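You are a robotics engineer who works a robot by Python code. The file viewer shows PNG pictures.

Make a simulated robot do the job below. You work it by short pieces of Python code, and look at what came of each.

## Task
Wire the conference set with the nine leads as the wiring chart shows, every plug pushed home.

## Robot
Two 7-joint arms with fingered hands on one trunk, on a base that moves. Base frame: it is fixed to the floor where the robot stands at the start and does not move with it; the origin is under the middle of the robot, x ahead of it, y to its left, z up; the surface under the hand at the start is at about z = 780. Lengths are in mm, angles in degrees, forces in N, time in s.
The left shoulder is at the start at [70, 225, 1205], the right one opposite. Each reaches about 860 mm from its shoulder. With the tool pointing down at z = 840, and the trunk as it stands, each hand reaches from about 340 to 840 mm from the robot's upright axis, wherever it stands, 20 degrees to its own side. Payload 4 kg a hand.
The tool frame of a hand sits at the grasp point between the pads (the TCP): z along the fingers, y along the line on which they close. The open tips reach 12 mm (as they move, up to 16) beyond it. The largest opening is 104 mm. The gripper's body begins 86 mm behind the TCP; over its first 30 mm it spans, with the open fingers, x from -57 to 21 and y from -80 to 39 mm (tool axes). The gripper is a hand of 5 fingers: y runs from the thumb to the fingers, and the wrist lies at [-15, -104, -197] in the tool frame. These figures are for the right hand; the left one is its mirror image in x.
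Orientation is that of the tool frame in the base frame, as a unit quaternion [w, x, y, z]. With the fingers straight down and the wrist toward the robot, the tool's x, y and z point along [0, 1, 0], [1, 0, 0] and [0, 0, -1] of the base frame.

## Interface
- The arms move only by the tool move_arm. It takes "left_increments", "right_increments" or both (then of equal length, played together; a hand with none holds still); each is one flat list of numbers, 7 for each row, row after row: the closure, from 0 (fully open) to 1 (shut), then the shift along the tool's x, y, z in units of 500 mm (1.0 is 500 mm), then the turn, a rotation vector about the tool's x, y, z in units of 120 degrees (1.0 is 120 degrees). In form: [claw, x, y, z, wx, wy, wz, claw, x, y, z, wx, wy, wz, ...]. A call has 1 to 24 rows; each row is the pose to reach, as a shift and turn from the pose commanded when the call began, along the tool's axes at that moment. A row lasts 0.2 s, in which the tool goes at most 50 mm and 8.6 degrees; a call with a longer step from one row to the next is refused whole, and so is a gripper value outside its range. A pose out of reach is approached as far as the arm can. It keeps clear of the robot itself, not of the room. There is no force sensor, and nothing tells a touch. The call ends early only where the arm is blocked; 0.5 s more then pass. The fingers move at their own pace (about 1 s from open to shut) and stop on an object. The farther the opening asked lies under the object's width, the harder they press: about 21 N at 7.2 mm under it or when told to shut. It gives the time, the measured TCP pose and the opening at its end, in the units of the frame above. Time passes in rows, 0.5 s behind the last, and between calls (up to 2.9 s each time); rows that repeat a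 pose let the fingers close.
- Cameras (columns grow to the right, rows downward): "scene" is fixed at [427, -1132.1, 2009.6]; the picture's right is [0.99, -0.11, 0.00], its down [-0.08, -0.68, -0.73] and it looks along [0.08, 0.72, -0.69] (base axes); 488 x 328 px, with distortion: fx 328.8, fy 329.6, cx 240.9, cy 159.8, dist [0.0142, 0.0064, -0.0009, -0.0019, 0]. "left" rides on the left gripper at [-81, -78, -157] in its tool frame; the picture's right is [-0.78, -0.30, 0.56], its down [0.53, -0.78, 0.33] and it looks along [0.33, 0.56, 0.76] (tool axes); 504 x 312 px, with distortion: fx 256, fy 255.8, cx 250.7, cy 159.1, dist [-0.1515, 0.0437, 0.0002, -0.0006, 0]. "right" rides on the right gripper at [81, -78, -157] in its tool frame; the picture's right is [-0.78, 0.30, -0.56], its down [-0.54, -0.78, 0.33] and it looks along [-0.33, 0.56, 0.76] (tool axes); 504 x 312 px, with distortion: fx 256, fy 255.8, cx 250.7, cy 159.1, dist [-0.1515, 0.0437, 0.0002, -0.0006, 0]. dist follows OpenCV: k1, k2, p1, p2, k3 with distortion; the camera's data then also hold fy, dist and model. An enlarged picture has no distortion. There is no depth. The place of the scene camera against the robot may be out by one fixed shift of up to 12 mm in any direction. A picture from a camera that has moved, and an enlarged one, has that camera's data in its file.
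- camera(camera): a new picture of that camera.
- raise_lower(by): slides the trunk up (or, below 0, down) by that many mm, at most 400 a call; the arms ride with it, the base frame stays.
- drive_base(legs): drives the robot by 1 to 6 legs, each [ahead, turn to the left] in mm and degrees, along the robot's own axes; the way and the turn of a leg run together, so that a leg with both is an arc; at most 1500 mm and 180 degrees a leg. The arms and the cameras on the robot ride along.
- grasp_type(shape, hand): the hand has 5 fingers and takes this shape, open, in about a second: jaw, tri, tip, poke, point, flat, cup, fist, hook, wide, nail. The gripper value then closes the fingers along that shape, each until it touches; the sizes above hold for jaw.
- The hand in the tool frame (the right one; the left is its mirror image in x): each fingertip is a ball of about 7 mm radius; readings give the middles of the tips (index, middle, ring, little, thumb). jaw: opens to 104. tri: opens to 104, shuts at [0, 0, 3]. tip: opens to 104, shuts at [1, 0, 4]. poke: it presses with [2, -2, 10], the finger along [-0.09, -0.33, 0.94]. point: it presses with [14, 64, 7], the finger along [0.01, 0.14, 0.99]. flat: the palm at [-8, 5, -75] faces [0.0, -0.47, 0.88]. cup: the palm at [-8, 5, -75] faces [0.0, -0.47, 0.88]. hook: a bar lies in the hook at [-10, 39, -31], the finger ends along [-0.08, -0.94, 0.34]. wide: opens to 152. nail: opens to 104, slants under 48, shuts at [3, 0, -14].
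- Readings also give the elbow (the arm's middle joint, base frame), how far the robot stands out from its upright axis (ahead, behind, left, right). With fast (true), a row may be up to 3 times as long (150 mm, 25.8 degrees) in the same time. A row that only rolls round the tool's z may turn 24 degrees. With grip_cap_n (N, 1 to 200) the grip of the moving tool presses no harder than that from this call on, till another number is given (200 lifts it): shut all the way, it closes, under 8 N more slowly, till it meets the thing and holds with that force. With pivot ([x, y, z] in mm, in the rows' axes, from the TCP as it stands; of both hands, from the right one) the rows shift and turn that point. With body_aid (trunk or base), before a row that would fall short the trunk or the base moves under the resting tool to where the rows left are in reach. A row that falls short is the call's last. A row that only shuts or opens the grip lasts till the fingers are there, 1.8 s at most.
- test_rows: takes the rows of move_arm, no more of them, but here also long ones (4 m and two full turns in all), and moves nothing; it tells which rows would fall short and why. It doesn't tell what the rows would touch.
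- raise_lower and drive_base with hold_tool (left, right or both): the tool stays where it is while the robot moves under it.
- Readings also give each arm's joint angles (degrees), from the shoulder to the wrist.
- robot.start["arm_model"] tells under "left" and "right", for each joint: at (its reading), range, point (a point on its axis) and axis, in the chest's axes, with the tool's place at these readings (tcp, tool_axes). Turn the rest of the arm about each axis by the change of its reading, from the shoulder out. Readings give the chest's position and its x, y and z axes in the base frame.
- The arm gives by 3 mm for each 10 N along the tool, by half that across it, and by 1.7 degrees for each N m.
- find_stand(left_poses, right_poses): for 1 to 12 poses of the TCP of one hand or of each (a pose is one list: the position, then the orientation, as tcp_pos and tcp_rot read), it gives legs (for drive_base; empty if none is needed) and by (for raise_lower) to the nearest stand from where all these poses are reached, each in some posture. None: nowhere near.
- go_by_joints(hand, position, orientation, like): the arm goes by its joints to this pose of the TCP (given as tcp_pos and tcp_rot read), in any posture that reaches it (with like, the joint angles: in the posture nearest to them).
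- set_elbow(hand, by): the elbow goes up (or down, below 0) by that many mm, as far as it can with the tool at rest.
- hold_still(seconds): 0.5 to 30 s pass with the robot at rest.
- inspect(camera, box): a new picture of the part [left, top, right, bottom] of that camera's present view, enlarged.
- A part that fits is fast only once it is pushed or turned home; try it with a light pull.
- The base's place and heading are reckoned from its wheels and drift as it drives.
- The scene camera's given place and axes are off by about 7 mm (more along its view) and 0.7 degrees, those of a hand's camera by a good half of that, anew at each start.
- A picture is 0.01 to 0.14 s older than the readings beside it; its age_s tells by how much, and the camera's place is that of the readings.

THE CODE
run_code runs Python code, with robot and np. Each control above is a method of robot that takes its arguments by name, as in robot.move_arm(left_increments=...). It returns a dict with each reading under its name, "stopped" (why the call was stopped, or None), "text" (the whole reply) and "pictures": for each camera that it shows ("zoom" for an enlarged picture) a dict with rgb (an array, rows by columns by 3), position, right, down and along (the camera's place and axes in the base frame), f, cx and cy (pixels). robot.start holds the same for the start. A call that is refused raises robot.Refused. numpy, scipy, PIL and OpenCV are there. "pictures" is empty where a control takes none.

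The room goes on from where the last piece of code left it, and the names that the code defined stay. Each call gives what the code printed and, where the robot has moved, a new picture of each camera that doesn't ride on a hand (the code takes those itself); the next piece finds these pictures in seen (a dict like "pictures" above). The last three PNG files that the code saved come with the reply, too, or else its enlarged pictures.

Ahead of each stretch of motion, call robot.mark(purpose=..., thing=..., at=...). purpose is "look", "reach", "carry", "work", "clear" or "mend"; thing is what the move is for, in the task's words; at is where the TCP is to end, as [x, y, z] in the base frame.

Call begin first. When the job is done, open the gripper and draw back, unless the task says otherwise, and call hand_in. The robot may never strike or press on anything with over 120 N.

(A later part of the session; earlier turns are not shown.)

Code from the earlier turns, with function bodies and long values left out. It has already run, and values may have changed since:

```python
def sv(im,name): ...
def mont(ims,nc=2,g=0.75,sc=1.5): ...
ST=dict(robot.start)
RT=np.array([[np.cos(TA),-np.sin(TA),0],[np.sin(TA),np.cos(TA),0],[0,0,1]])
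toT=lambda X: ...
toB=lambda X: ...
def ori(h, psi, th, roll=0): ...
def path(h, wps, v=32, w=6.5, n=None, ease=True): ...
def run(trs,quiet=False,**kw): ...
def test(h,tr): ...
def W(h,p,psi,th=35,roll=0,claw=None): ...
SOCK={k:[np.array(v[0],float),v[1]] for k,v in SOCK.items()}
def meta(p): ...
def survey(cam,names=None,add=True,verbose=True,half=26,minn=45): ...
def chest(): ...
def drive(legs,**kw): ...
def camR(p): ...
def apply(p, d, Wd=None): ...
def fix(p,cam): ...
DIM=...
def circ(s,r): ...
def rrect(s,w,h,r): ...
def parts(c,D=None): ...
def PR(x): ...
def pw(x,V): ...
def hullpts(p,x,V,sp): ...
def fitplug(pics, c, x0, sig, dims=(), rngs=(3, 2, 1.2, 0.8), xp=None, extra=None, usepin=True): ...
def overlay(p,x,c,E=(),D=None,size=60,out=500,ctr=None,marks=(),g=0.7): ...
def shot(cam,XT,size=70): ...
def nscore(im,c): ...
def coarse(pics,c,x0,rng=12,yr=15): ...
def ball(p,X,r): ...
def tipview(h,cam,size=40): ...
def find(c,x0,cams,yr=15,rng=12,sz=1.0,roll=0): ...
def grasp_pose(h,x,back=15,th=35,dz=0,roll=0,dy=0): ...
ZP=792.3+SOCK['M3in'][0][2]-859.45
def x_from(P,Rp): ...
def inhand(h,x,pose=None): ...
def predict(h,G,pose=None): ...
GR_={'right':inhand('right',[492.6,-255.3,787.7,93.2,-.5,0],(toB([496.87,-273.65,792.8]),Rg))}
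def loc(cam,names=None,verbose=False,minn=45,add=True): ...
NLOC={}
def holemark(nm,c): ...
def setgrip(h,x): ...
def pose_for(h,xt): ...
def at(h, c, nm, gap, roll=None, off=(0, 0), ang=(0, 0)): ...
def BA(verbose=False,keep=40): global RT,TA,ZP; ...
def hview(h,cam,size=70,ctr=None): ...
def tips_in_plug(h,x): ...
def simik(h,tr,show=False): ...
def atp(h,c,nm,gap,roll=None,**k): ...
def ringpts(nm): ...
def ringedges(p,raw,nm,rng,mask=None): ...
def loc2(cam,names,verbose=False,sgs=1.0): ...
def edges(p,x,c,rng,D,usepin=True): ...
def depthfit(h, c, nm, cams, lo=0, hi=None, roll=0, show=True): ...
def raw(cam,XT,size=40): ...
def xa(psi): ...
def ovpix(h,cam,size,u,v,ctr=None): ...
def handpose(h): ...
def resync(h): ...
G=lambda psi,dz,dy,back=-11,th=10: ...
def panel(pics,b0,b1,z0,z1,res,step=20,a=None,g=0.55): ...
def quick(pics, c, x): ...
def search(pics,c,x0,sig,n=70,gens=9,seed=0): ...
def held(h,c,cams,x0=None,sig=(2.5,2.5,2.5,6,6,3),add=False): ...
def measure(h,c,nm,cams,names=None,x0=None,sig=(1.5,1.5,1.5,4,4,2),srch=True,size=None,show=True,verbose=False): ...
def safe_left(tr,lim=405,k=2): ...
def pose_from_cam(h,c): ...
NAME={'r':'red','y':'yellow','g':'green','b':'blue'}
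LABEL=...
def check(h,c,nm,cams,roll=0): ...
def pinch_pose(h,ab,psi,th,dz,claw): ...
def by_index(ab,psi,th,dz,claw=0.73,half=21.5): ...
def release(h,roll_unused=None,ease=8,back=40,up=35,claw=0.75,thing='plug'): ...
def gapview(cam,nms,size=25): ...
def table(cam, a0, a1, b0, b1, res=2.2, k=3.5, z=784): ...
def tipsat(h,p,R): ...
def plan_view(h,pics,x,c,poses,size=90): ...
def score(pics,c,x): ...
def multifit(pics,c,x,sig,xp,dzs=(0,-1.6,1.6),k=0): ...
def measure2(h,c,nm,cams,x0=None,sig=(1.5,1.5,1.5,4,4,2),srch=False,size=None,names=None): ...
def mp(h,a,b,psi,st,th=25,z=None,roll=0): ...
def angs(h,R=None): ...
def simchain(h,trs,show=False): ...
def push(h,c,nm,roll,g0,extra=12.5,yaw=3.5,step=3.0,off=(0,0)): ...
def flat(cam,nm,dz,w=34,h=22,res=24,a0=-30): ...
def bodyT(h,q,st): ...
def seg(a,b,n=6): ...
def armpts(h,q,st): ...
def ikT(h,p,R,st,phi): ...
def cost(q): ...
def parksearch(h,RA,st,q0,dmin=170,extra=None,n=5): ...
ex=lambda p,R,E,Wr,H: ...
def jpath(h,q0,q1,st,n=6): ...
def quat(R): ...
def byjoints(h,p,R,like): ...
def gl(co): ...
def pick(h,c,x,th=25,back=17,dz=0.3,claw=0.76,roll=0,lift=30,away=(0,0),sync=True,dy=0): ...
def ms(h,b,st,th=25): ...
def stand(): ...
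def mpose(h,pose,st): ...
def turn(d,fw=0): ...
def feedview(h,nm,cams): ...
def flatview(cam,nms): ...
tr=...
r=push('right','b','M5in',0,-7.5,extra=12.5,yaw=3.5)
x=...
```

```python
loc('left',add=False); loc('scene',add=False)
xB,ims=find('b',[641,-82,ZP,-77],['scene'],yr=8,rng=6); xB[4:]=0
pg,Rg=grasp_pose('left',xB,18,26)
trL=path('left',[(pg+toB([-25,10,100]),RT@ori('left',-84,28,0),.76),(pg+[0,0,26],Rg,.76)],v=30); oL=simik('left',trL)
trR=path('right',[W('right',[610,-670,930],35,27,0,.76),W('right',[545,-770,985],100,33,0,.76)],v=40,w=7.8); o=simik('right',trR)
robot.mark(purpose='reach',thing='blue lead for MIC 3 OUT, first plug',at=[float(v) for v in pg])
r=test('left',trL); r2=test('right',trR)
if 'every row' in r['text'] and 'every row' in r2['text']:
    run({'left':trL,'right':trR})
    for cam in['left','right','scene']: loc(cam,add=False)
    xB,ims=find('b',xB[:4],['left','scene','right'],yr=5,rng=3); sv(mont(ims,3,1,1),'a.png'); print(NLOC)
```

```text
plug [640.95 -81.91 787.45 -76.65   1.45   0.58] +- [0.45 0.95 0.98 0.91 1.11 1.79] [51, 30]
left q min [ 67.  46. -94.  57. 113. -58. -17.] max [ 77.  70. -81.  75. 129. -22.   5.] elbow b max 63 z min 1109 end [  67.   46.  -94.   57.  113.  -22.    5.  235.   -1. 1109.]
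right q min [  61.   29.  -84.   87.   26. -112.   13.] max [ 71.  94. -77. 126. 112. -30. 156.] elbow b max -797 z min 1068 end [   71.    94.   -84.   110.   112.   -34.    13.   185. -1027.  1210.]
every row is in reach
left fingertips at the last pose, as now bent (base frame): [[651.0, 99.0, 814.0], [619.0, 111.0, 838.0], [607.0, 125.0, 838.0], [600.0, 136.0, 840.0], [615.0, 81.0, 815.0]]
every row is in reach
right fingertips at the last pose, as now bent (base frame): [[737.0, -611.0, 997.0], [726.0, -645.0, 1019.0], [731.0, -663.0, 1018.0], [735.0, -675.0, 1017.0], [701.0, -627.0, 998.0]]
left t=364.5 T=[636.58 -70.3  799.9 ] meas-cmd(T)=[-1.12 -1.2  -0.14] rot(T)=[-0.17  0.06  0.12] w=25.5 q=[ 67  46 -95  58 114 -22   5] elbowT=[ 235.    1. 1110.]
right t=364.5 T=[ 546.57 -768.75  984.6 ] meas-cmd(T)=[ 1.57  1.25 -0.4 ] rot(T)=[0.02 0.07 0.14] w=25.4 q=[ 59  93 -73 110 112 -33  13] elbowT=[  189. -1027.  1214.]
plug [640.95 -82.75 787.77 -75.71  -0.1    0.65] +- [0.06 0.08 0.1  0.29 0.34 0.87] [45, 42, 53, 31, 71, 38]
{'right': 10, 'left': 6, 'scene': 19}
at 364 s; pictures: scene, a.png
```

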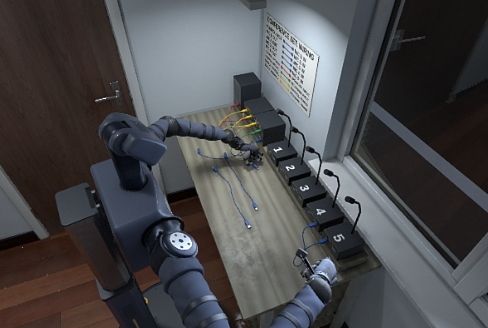

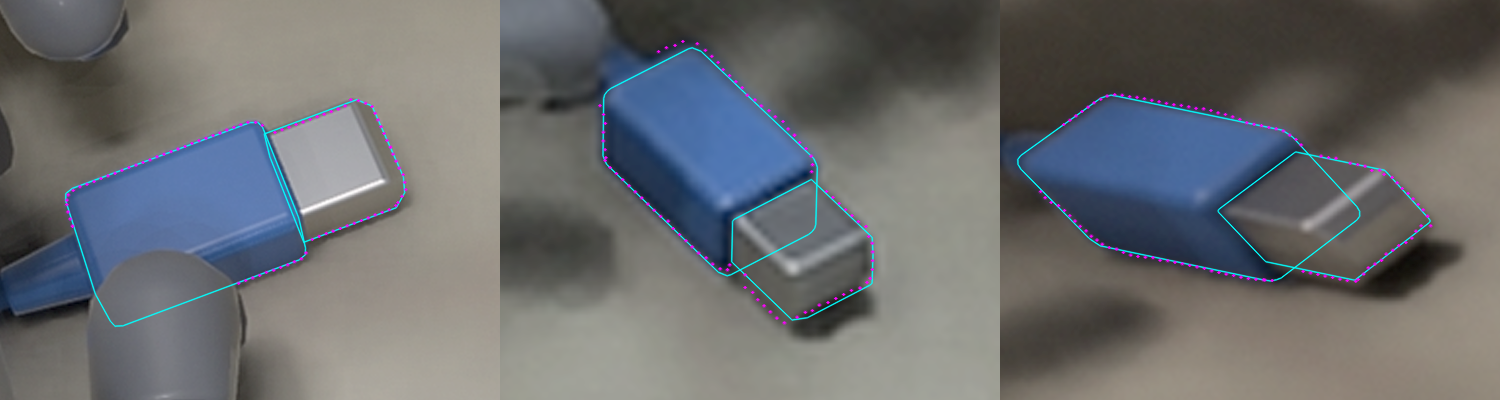

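```python
xB[4:]=0
pick('left','b',xB,th=26,back=18,dz=0.3,lift=30,away=(-3,-10))
x,ims=held('left','b',['left','right','scene']); sv(mont(ims,3,1,1),'a.png'); x[4]*=.6; x[5]*=.6; setgrip('left',x)
tr=path('left',[W('left',[622,-220,815],-86,27,0),W('left',[605,-388,845],-80,28,0)]); o=simik('left',tr)
robot.mark(purpose='carry',thing='blue lead plug to MIC 3 OUT',at=[float(v) for v in atp('left','b','M3out',2,0)[0]])
if ST['left_gripper_width']>5:
    run({'left':tr}); loc('scene',add=False); sv(table('scene',430,720,-420,260,k=6),'c.png')
```

```text
left q min [ 63.  43. -96.  54. 113. -21.   2.] max [ 66.  45. -93.  57. 115. -21.   6.] elbow b max -3 z min 1094 end [  63.   43.  -93.   54.  115.  -21.    2.  239.  -10. 1094.]
left t=366.6 T=[635.25 -66.98 773.9 ] meas-cmd(T)=[-2.24  3.01 -0.44] rot(T)=[ 0.29  0.22 -0.08] w=11.4 q=[ 63  44 -92  54 115 -21   2] elbowT=[ 236.  -11. 1093.]
[-3.4, 12.2, -14.8] [-3.5, -15.2, -14.9]
left t=367.8 T=[631.8  -77.05 804.7 ] meas-cmd(T)=[-2.69  2.94  0.36] rot(T)=[ 0.37  0.14 -0.06] w=9.2 q=[ 70  47 -99  62 108 -20  14] elbowT=[ 231.    4. 1122.]
plug [635.54 -94.31 817.39 -76.    -0.48  -2.83] +- [0.06 0.08 0.09 0.31 0.32 1.08] [50, 39, 49, 35, 40, 29] moved [-2.41 -1.56  0.13 -0.29 -0.48 -2.83]
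tips in plug [-21.06  10.53   0.67 -21.93 -13.45   1.48]
left q min [  69.   30. -115.   63.   34.  -41.   16.] max [ 80.  46. -96.  91. 106. -13.  96.] elbow b max 3 z min 1099 end [  69.   30.  -96.   91.   34.  -41.   96.  300.  -68. 1099.]
left t=370.7 T=[ 602.77 -386.97  846.2 ] meas-cmd(T)=[-2.23  1.03  1.2 ] rot(T)=[0.47 0.18 0.05] w=9.1 q=[ 69  30 -95  92  34 -42  95] elbowT=[ 297.  -68. 1098.]
at 371 s; pictures: scene, a.png, c.png
```

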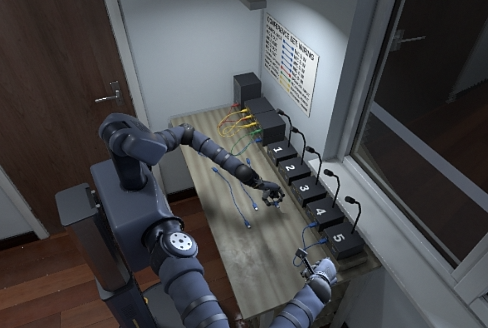

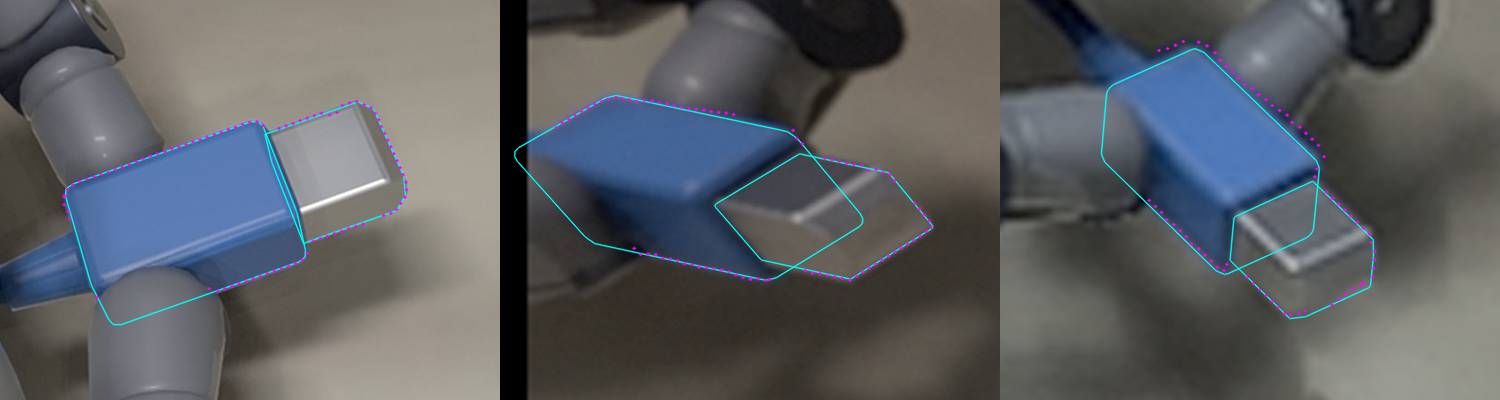

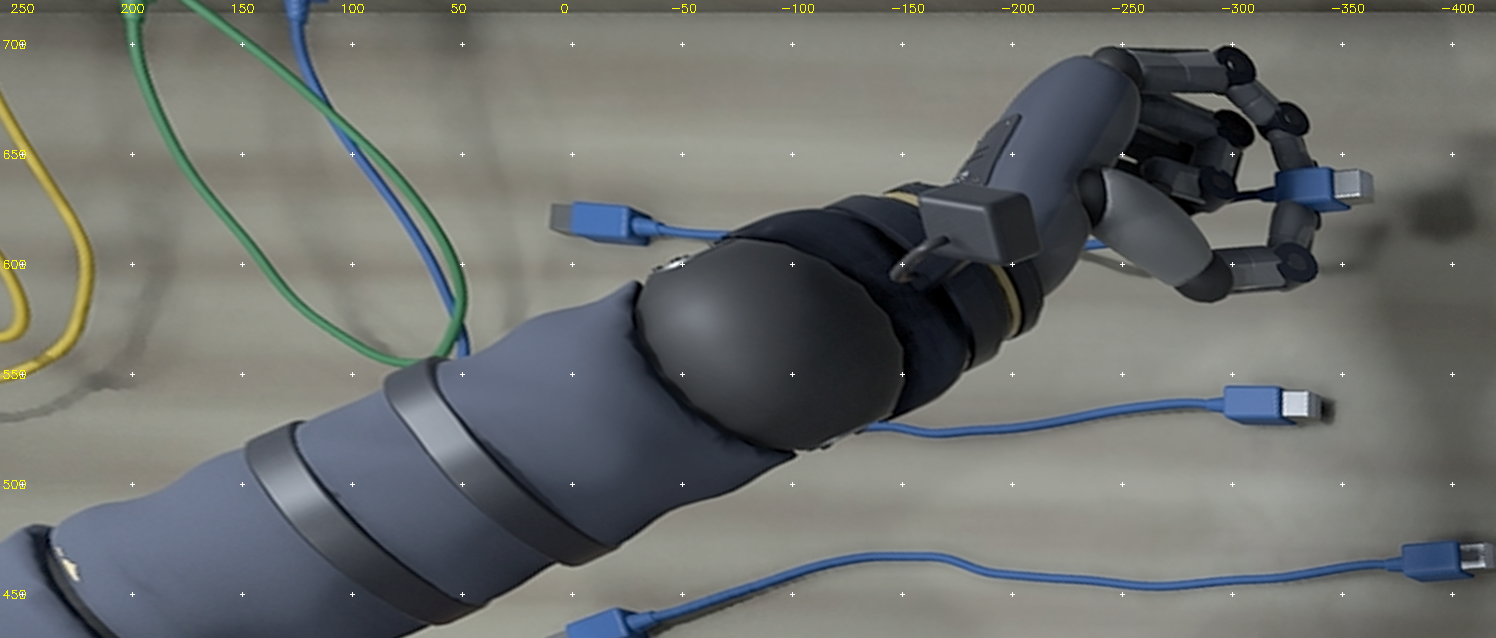

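```python
turn(-9.5)
x,ims=held('left','b',['left','right','scene']); x[4]*=.6; x[5]*=.6; setgrip('left',x)
g=atp('left','b','M3out',12,0); print(angs('left',g[1]))
tr=path('left',[W('left',[604,-500,872],-82,28,0),W('left',[622,-460,862],-45,27,0),W('left',[652,-414,845],-10,26,0),g]); o=simik('left',tr)
r=test('left',tr+[atp('left','b','M3out',-26,0,ang=(3.5,0))])
if 'every row' in r['text']:
    run({'left':tr})
    x=measure2('left','b','M3out',['left','right','scene'],srch=True,sig=(2,2,2,5,4,2))
```

```text
None [139.5, -470.3, 14.4] [646.0, 270.0, 440.0, 617.0]
left t=372.1 T=[ 613.26 -484.23  845.5 ] meas-cmd(T)=[0. 0. 0.] rot(T)=[0. 0. 0.] w=8.5 q=[ 68  30 -95  92  34 -42  95] elbowT=[ 366. -117. 1096.]
right t=372.1 T=[ 493.2 -852.6  984.2] meas-cmd(T)=[0. 0. 0.] rot(T)=[0. 0. 0.] w=25.4 q=[ 59  94 -73 111 112 -33  13] elbowT=[   96. -1049.  1216.]
chi2 816.7 TA 14.04 stands [-6.14  1.6   0.07 -5.98  1.56 -0.2  -6.13  1.99 -0.09 -5.89  1.86 -0.02 -5.53  2.92 -0.18 -6.21  2.36 -0.07  0.21  0.61  0.03 -0.27 -0.12  0.05 -0.73 -0.93
 -0.02] Cmics [712.38  46.86 854.48] len 559.3 worst rms 0.93
left [-0.42 -1.74 -6.64 -0.07 -0.05 -0.13] +- [0.28 0.31 0.63 0.04 0.03 0.04]
right [-1.5   3.62  3.95 -0.22 -0.34 -0.31] +- [0.4  0.4  0.66 0.05 0.03 0.05]
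scene [ 2.22  9.24 -3.18  0.2  -0.21  0.44] +- [3.14 2.49 1.63 0.07 0.11 0.11]
stand [  21.5 -492.8    0.4 1207.3]
plug [ 610.88 -499.78  858.47  -92.16    3.38   -2.11] +- [0.06 0.07 0.1  0.28 0.32 1.05] [49, 38, 49, 35, 49, 27] moved [-0.11 -1.89 -0.47 -2.38  2.12 -0.37]
tips in plug [-19.35  13.44   3.15 -19.84 -10.44   3.59]
[ 2.7 25.6  1.3]
left q min [  61.    1.  -94.   57.   19. -104.   98.] max [ 69.  29. -79.  98.  33. -46. 153.] elbow b max -121 z min 1051 end [  63.    1.  -79.   57.   22. -104.  153.  385. -277. 1059.]
every row is in reach
left fingertips at the last pose, as now bent (base frame): [[779.0, -211.0, 855.0], [755.0, -235.0, 890.0], [740.0, -244.0, 889.0], [728.0, -249.0, 888.0], [786.0, -234.0, 856.0]]
left t=376.0 T=[ 671.11 -403.69  840.8 ] meas-cmd(T)=[ 0.27 -0.09 -1.31] rot(T)=[0.05 0.03 0.23] w=8.5 q=[  62    1  -78   57   20 -104  152] elbowT=[ 384. -277. 1055.]
starts [(145, np.float64(855.0)), (143, np.float64(854.8)), (148, np.float64(855.2))]
all: plug [ 685.57 -404.84  855.17    0.09   -0.45    0.84] +- [0.07 0.1  0.15] tip [-13.49   0.95   0.6 ] edges [48, 42, 9, 38, 0, 33] rings [5, 5, 7] moved [-1.49  0.93  0.71  0.09 -0.45  0.84]
  tips in plug [-17.67  12.48   0.17 -18.14 -11.38   1.28]
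at 376 s; pictures: scene, a.png
```

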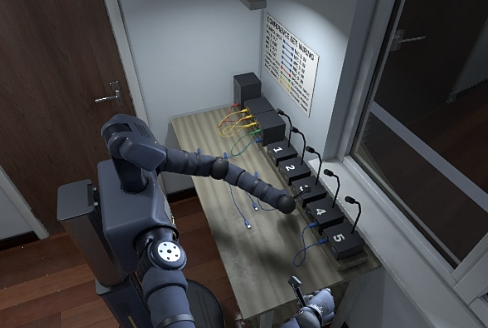

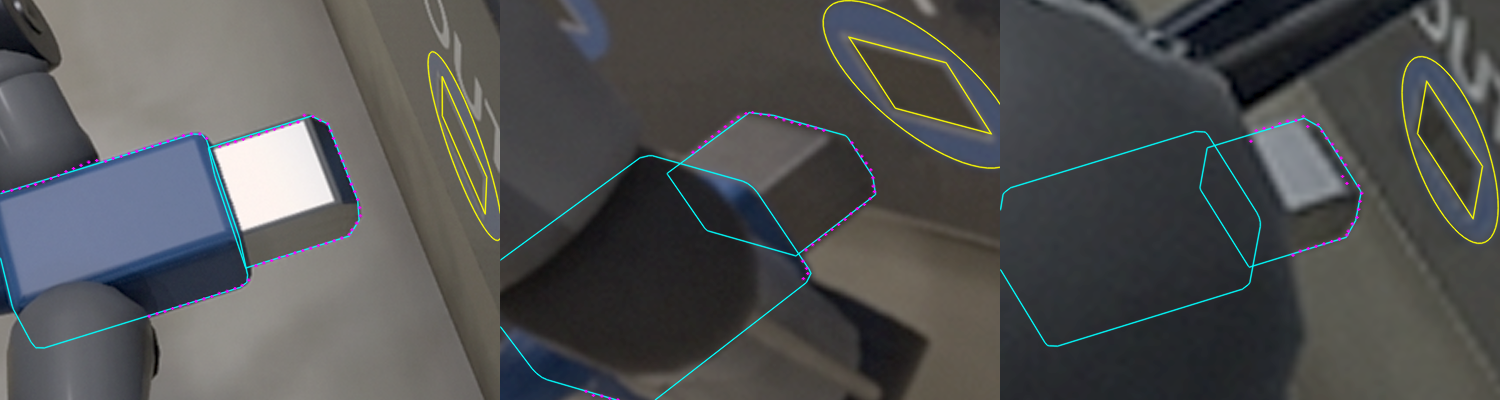

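```python
FILLED={'Sp','Csp','Cpw','Crec','Cmics','Sc','Sr','Rpw','Rin','M4out','M5in','M3out'}
def turn(d,fw=0):
    drive([[fw,d]]); free=[n for n in SOCK if n not in FILLED]
    survey('left',free,verbose=False); survey('right',free,verbose=False); BA(); print('stand',np.round(stand(),1))
x[5]*=.6; setgrip('left',x)
robot.mark(purpose='work',thing='blue lead plug into MIC 3 OUT',at=[float(v) for v in atp('left','b','M3out',-13.4,0)[0]])
run({'left':[atp('left','b','M3out',g_,0) for g_ in(7,2.5,0.3,-2,-4.7,-7.5)]})
feedview('left','M3out',['left','right'])
```

```text
left t=377.5 T=[ 686.36 -405.76  840.4 ] meas-cmd(T)=[-5.57 -1.12 -0.87] rot(T)=[-0.06  0.19  0.3 ] w=9.3 q=[  63   -1  -77   50   20 -101  151] elbowT=[ 381. -291. 1060.]
at 378 s; pictures: scene, b.png
```

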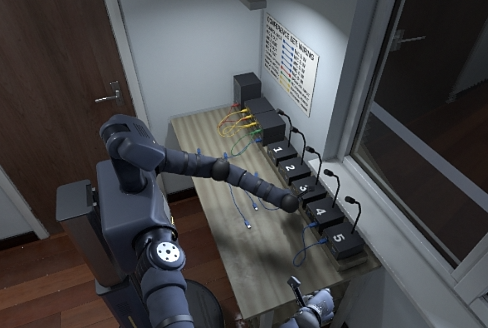

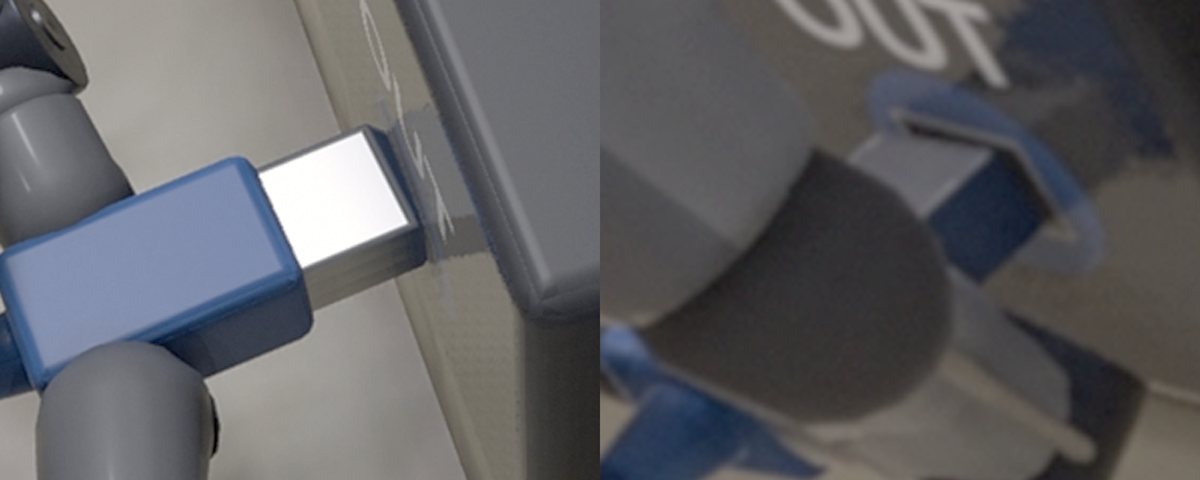

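```python
x0=predict('left',GR_['left']); x0[0]-=7.5
xs=measure2('left','b','M3out',['left','right'],x0=x0,sig=(2,2,2,4,4,2),srch=True)
robot.mark(purpose='mend',thing='blue lead plug at MIC 3 OUT',at=[float(v) for v in atp('left','b','M3out',2.5,0)[0]])
run({'left':[atp('left','b','M3out',g_,0) for g_ in(-2.5,2.5)]})
x=measure2('left','b','M3out',['left','right','scene'],srch=True,sig=(2,2,2,5,4,2))
```

```text
starts [(96, np.float64(854.6)), (99, np.float64(854.2)), (98, np.float64(854.5))]
all: plug [ 699.6  -405.25  854.16    5.79   -1.35   -0.64] +- [0.11 0.1  0.15] tip [ 0.47  1.88 -0.61] edges [48, 25, 18, 16] rings [4, 4] moved [ 0.54  0.52 -0.3   5.79 -1.35 -0.64]
  tips in plug [-15.73  11.48   0.66 -18.23 -11.15   1.42]
left t=378.8 T=[ 681.58 -404.25  841.  ] meas-cmd(T)=[-0.35  0.38 -0.27] rot(T)=[-0.08  0.11 -0.19] w=9.1 q=[  62    0  -77   54   20 -102  151] elbowT=[ 383. -284. 1058.]
starts [(138, np.float64(854.6)), (146, np.float64(853.9)), (121, np.float64(856.3))]
all: plug [ 696.59 -405.69  853.88    4.17   -0.68    0.76] +- [0.07 0.1  0.15] tip [-2.51  1.06 -0.74] edges [48, 41, 12, 35, 0, 35] rings [5, 4, 7] moved [ 0.03  0.09 -0.58  4.17 -0.68  0.76]
  tips in plug [-16.88  12.13   1.44 -18.47 -11.94   2.71]
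at 379 s; pictures: scene, a.png
```

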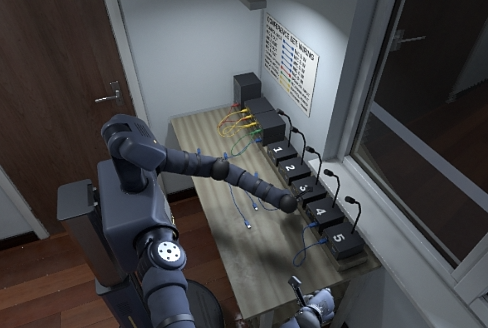

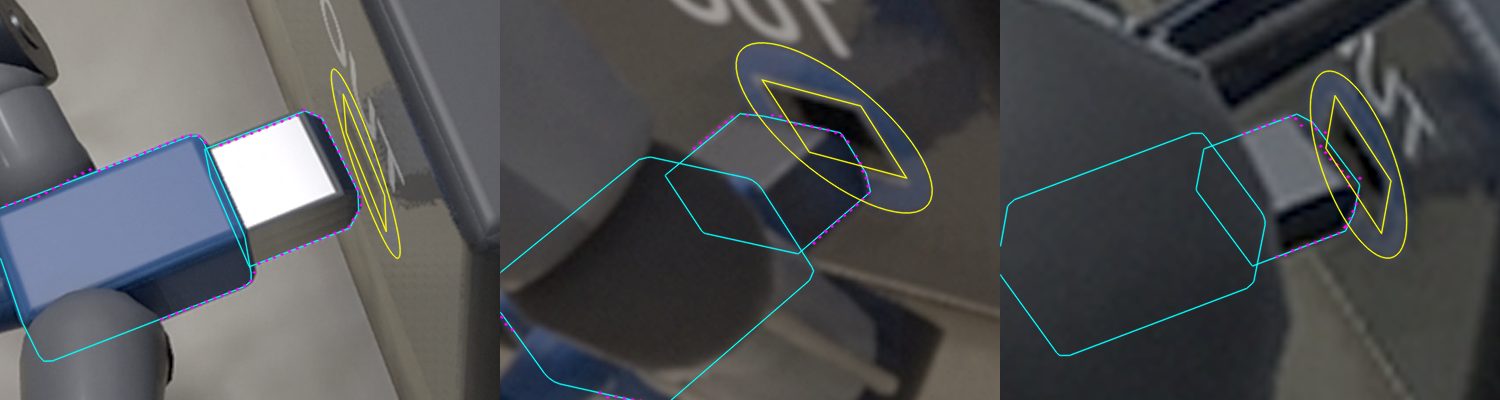

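```python
def tipoff(x,c,nm): return toT(pw(x,np.array([[DIM[c]['Lp'],0,0]]))[0])-SOCK[nm][0]
def feed(h,c,nm,x,roll=0):
    x=x.copy(); x[5]*=.6 if c=='b' else 1; setgrip(h,x)
    robot.mark(purpose='work',thing=NAME[c]+' lead plug into '+LABEL[nm],at=[float(v) for v in atp(h,c,nm,-DIM[c]['Lp'],roll)[0]])
    return run({h:[atp(h,c,nm,g_,roll) for g_ in(0.8,-1.5,-4.2,-7)]})
x[5]*=.6; setgrip('left',x)
run({'left':path('left',[atp('left','b','M3out',2.0,0)],v=6,w=2.5,ease=False)})
x=measure2('left','b','M3out',['left','right','scene'])
if np.abs(tipoff(x,'b','M3out')[1:]).max()<1.2 and np.abs(x[3:5]).max()<2.2:
    feed('left','b','M3out',x); feedview('left','M3out',['left','right'])
```

```text
left t=379.7 T=[ 681.24 -403.96  840.9 ] meas-cmd(T)=[-1.42 -0.2  -0.77] rot(T)=[0.07 0.12 0.26] w=9.1 q=[  62    3  -80   58   20 -100  151] elbowT=[ 384. -269. 1056.]
starts [(163, np.float64(854.8)), (167, np.float64(854.7)), (165, np.float64(854.9))]
all: plug [ 696.46 -406.19  854.72    2.41   -3.66    0.11] +- [0.08 0.09 0.14] tip [-2.64  0.15 -0.59] edges [48, 41, 12, 37, 18, 39] rings [5, 4, 7] moved [-0.6  -0.41  0.26  2.41 -3.66  0.11]
  tips in plug [-16.96  12.6   -0.33 -19.61 -10.09   0.5 ]
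at 380 s; pictures: scene, a.png
```

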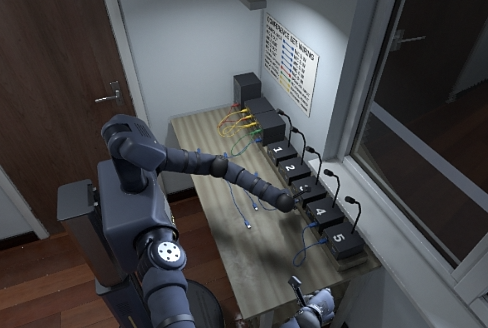

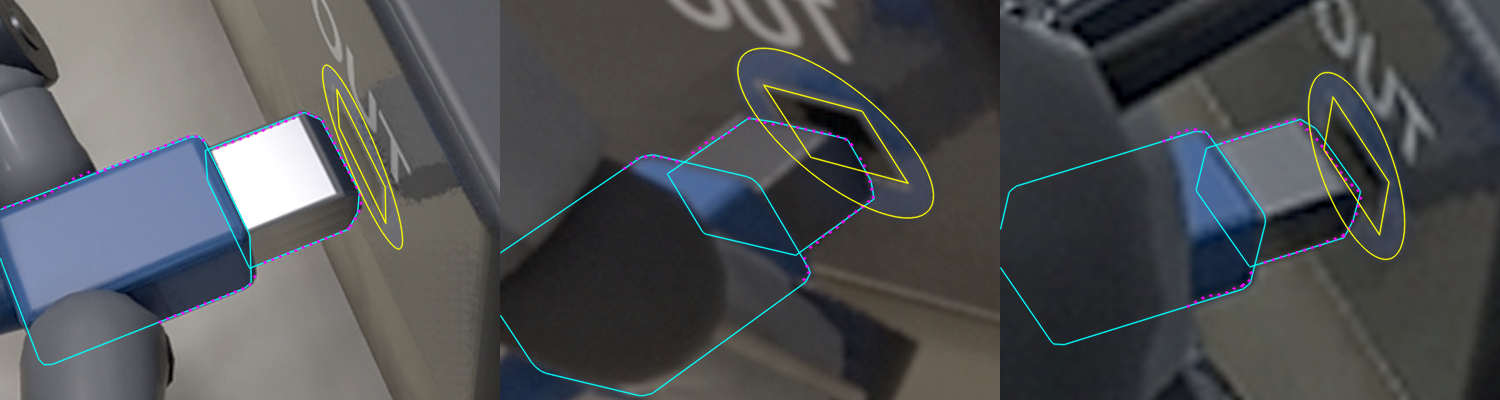

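```python
x[5]*=.6; setgrip('left',x)
run({'left':path('left',[atp('left','b','M3out',2.0,0)],v=6,w=2.5,ease=False)})
x=measure2('left','b','M3out',['left','right','scene'])
if np.abs(tipoff(x,'b','M3out')[1:]).max()<1.2 and np.abs(x[3:5]).max()<2.2:
    feed('left','b','M3out',x); feedview('left','M3out',['left','right'])
```

```text
left t=380.5 T=[ 682.92 -402.63  838.6 ] meas-cmd(T)=[-1.33  0.16 -1.95] rot(T)=[-0.24  0.32 -0.04] w=8.7 q=[ 61   5 -81  63  18 -98 153] elbowT=[ 378. -254. 1052.]
starts [(174, np.float64(853.8)), (169, np.float64(853.7)), (173, np.float64(853.8))]
all: plug [ 697.09 -405.71  853.78   -3.67    1.92    0.35] +- [0.07 0.08 0.11] tip [-2.   -0.79 -0.23] edges [49, 41, 23, 31, 27, 40] rings [5, 5, 7] moved [ 0.03  0.06 -0.68 -3.67  1.92  0.35]
  tips in plug [-17.64  11.82  -0.26 -19.63 -11.27  -1.21]
at 380 s; pictures: scene, a.png
```

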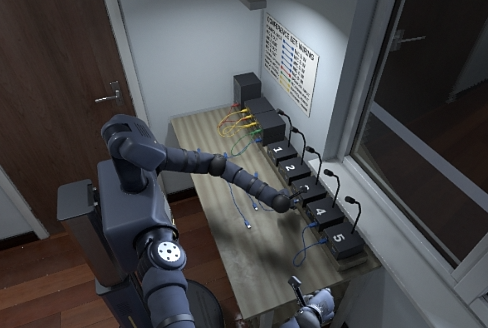

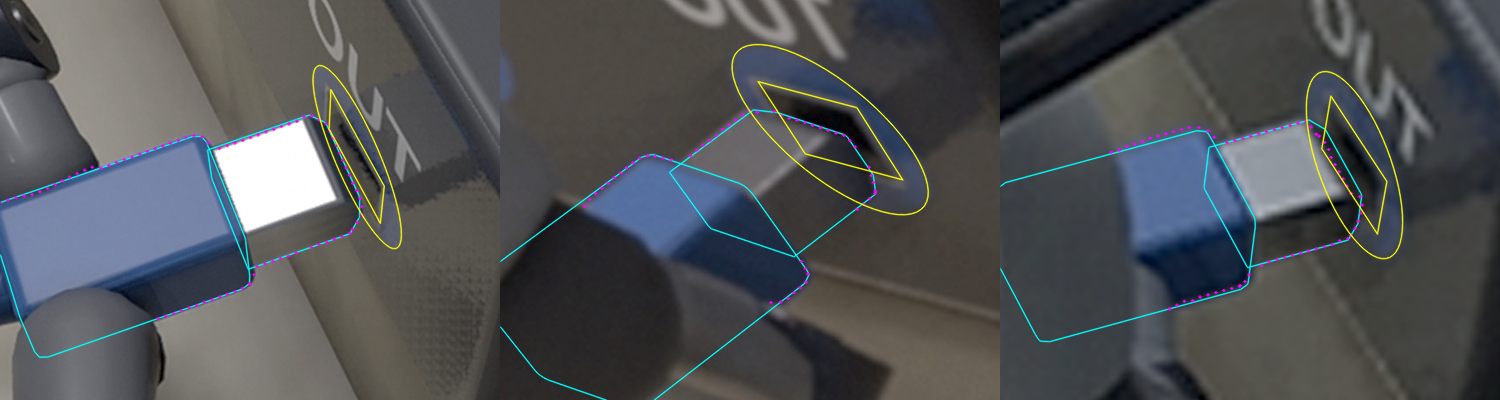

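```python
def with_angles(x,c,yaw,pitch):
    t=toT(pw(x,np.array([[DIM[c]['Lp'],0,0]]))[0]); y=x.copy(); y[3:5]=yaw,pitch
    y[:3]+=t-toT(pw(y,np.array([[DIM[c]['Lp'],0,0]]))[0]); return y
y=with_angles(x,'b',-2.2,1.0); y[1]+=0.15; y[5]=0; setgrip('left',y)
robot.mark(purpose='work',thing='blue lead plug into MIC 3 OUT',at=[float(v) for v in atp('left','b','M3out',-13.4,0)[0]])
run({'left':[atp('left','b','M3out',g_,0) for g_ in(1.2,-0.8,-2.8,-5)]}); feedview('left','M3out',['left','right'])
```

```text
left t=381.5 T=[ 688.91 -403.4   838.5 ] meas-cmd(T)=[-1.99 -0.25 -2.74] rot(T)=[-0.05  0.06  0.06] w=8.7 q=[ 62   3 -80  58  18 -98 152] elbowT=[ 383. -270. 1057.]
at 382 s; pictures: scene, b.png
```

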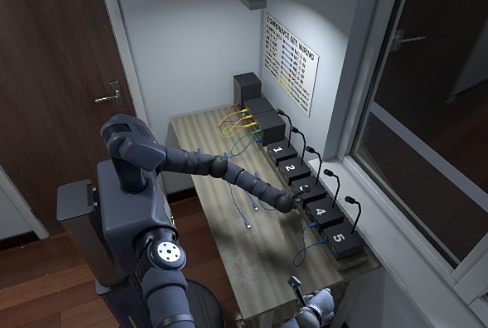

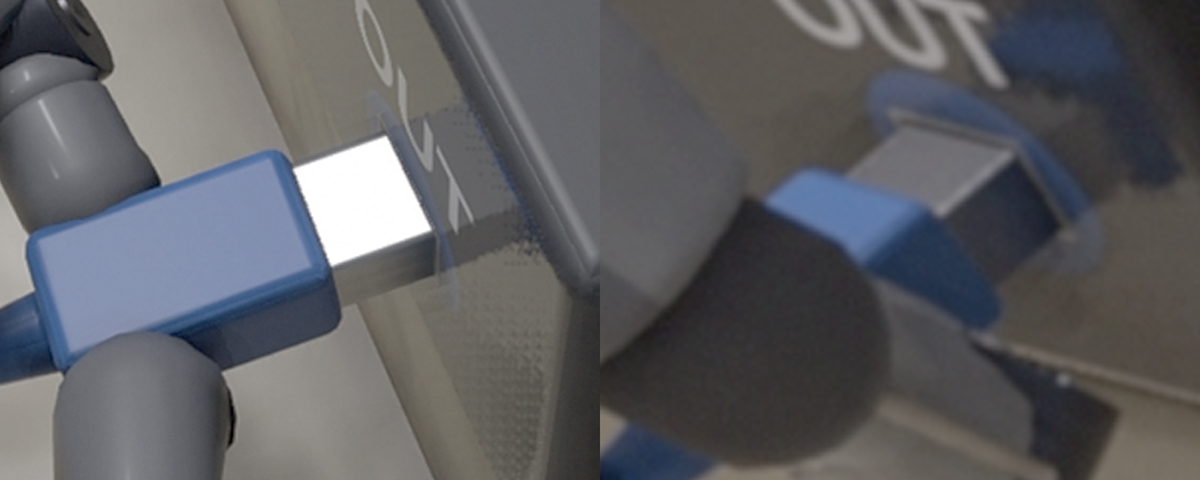

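```python
run({'left':[atp('left','b','M3out',g_,0) for g_ in(-7.5,-10)]})
x0=predict('left',GR_['left']); x0[0]-=3
x=measure2('left','b','M3out',['left','right','scene'],x0=x0,sig=(2.5,1,1,3,3,2),srch=True)
```

```text
left t=382.3 T=[ 692.67 -401.97  840.5 ] meas-cmd(T)=[-3.23  1.18 -0.74] rot(T)=[-0.06 -0.05  0.05] w=8.8 q=[ 62   2 -80  57  18 -98 152] elbowT=[ 384. -270. 1054.]
starts [(102, np.float64(854.5)), (101, np.float64(854.5)), (103, np.float64(854.5))]
all: plug [ 705.44 -405.48  854.53   -3.09    0.04    0.97] +- [0.12 0.11 0.15] tip [ 6.37 -0.42  0.08] edges [48, 13, 16, 9, 23, 11] rings [4, 4, 7] moved [-0.62  0.3   0.07 -3.09  0.04  0.97]
  tips in plug [-16.22  13.62  -0.48 -18.69 -10.24  -0.14]
at 382 s; pictures: scene, a.png
```

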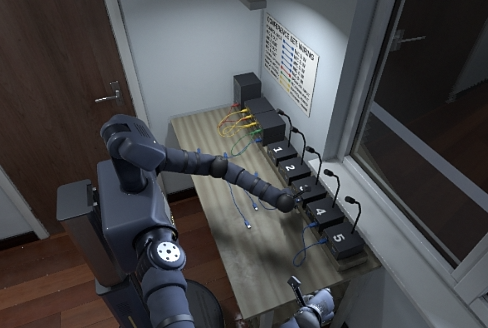

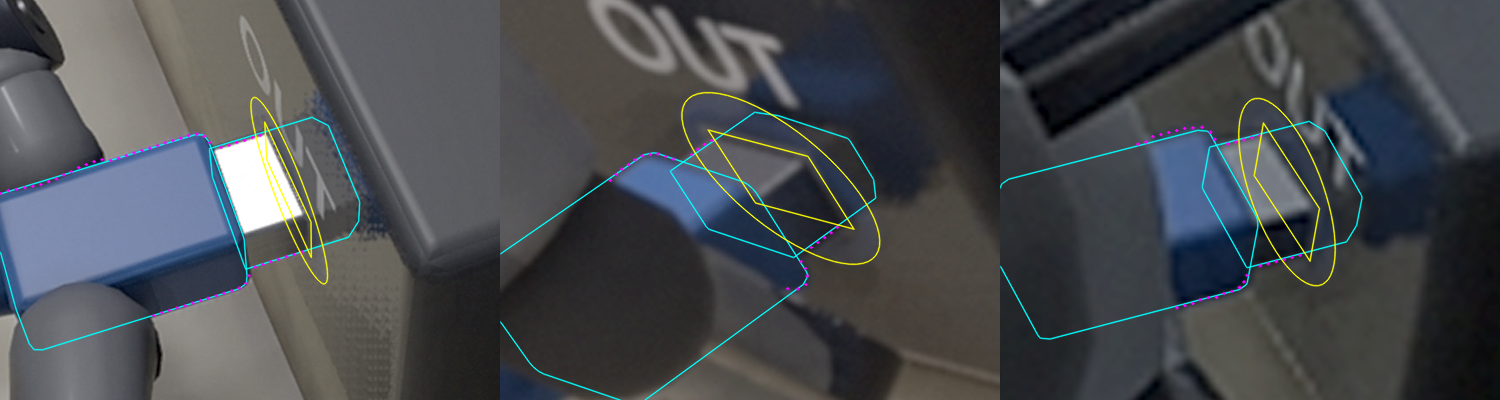

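```python
r=run({'left':[atp('left','b','M3out',g_,0,ang=(a_,0)) for g_,a_ in((-12.5,2),(-15.5,3.5),(-18.5,4.5),(-21.5,5.3),(-24,5.8),(-26.5,6))]})
if not r['stopped']:
    release('left',ease=8,back=40,up=32,claw=0.76,thing='blue plug in MIC 3 OUT')
    x=check('left','b','M3out',['left','right']); flatview('left',['M3out'])
    loc('right',add=False); sv(table('right',430,720,-620,60,k=3),'c.png')
```

```text
left t=383.9 T=[ 703.92 -404.79  841.3 ] meas-cmd(T)=[-8.27 -0.24  0.06] rot(T)=[-0.13 -0.05  0.25] w=10.2 q=[ 64  -4 -80  44  21 -96 154] elbowT=[ 388. -308. 1071.]
left t=386.5 T=[ 663.88 -405.39  871.1 ] meas-cmd(T)=[-0.31  0.77 -2.1 ] rot(T)=[-0.06  0.05  0.04] w=24.8 q=[  64    4  -80   65   23 -108  158] elbowT=[ 387. -262. 1068.]
M3out gap face-panel 0.64 +- 0.08 lat [-0.23  0.75] ang [0.16 0.81 0.32] [67, 0, 58, 0]
at 387 s; pictures: scene, a.png, b.png, c.png
```

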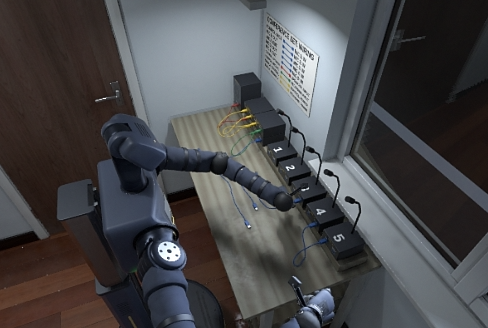

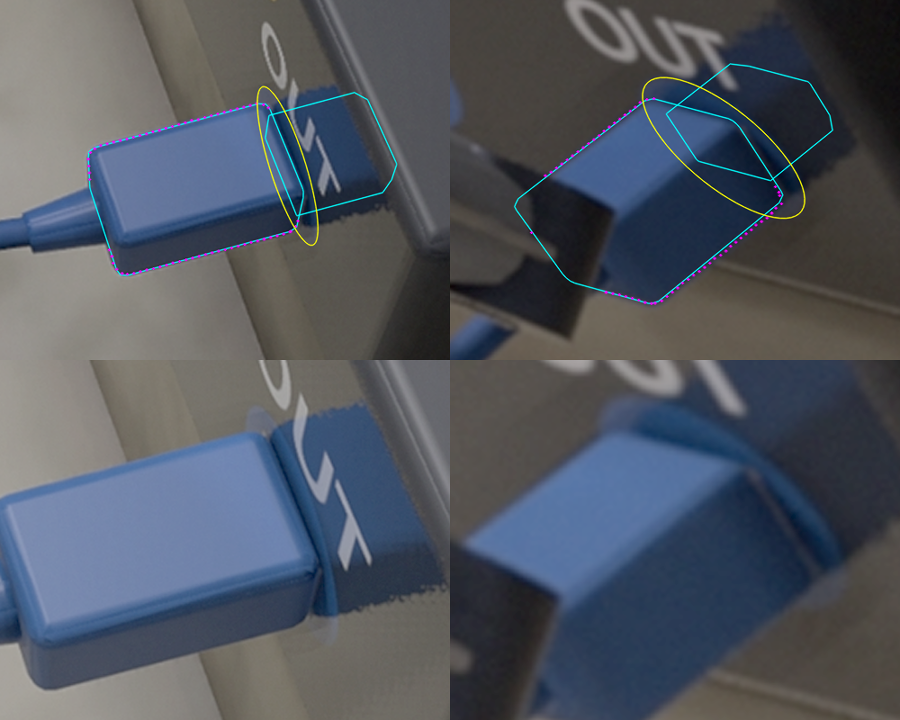

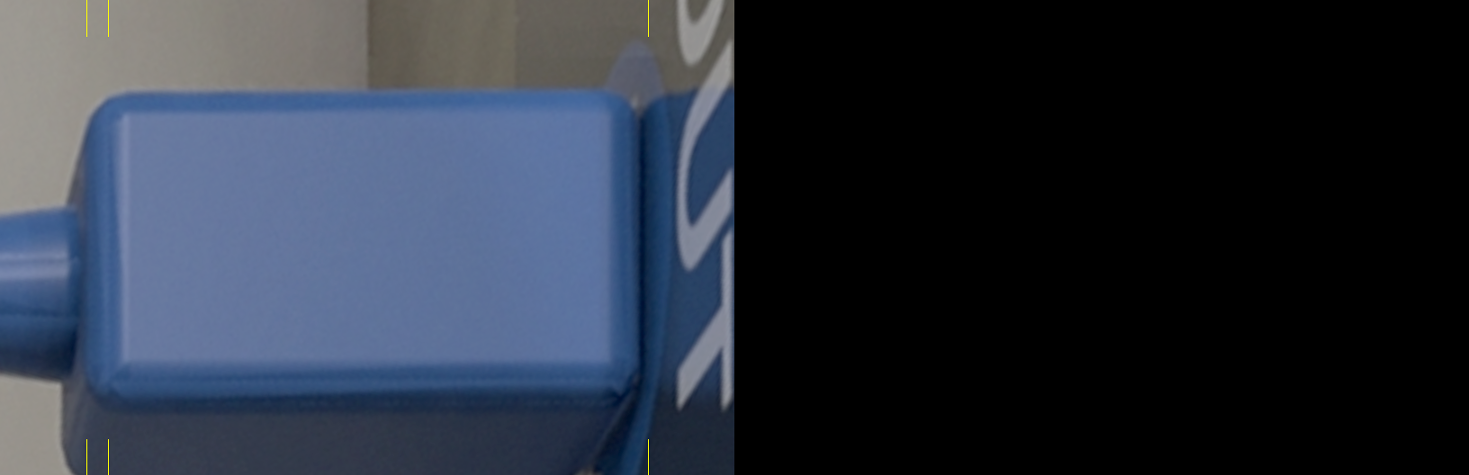

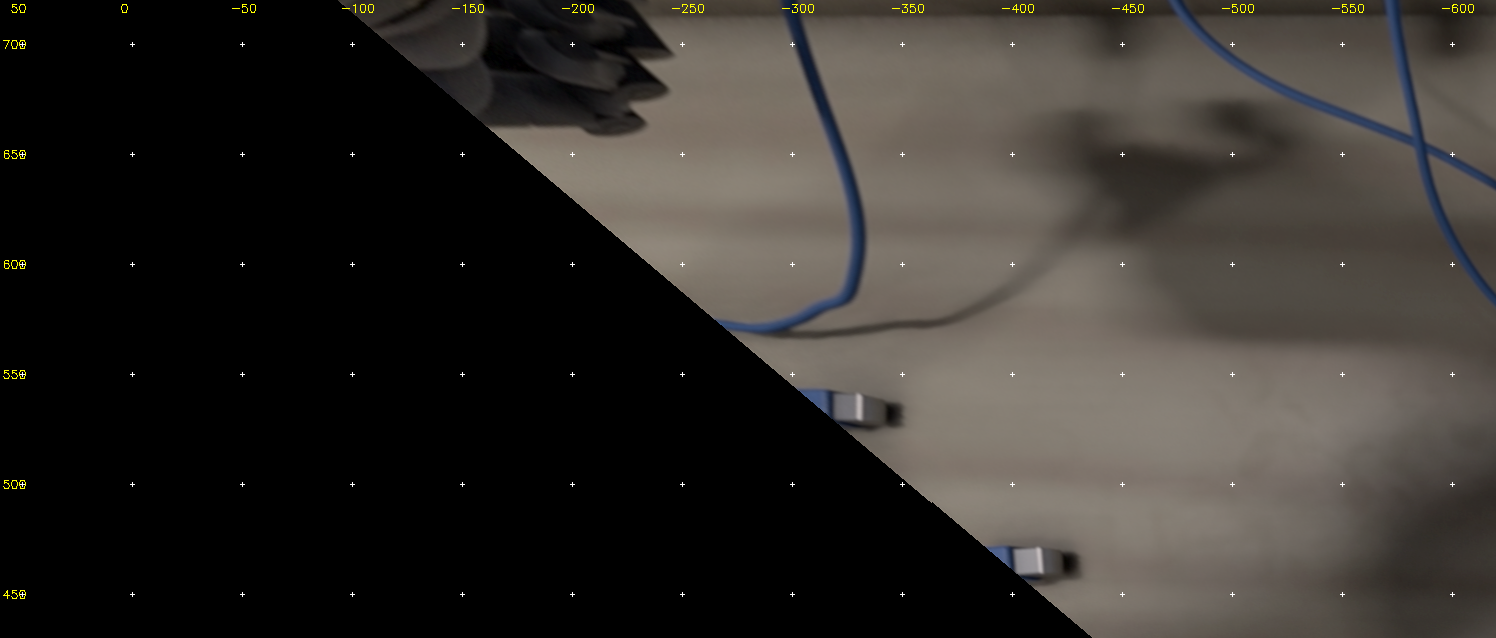

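```python
tr=path('left',[W('left',[620,-370,920],-25,27,-3,.76),W('left',[565,-270,980],-85,32,0,.76)],v=40,w=7.8); o=simik('left',tr)
robot.mark(purpose='clear',thing='left hand, out of the way of the right arm',at=[float(v) for v in tr[-1][0]])
run({'left':tr})
for cam in['left','scene']: loc(cam,add=False)
sv(table('left',430,720,-480,200,k=2.5),'b.png'); sv(table('scene',430,720,-480,200,k=6),'c.png')
s0=stand()
for b_ in(-100,-140): print(b_,[(hd,[mp('right',612,b_,ps,(s0[0],s0[1],hd,s0[3])) for ps in(70,90)]) for hd in(18,22,26,30)])
```

```text
left q min [  65.    7.  -90.   70.   25. -108.   70.] max [ 79.  70. -82. 119.  65. -37. 158.] elbow b max 37 z min 1074 end [  79.   70.  -90.  114.   65.  -37.   70.  217.   37. 1184.]
left t=389.9 T=[ 565.35 -270.14  976.2 ] meas-cmd(T)=[ 0.35 -0.14 -3.8 ] rot(T)=[-0.15 -0.13 -0.03] w=24.8 q=[ 73  70 -84 114  65 -38  68] elbowT=[ 215.   35. 1172.]
-100 [(18, [None, None]), (22, [None, None]), (26, [None, 10]), (30, [6, 19])]
-140 [(18, [None, 6]), (22, [3, 14]), (26, [12, 22]), (30, [20, 28])]
at 390 s; pictures: scene, b.png, c.png
```

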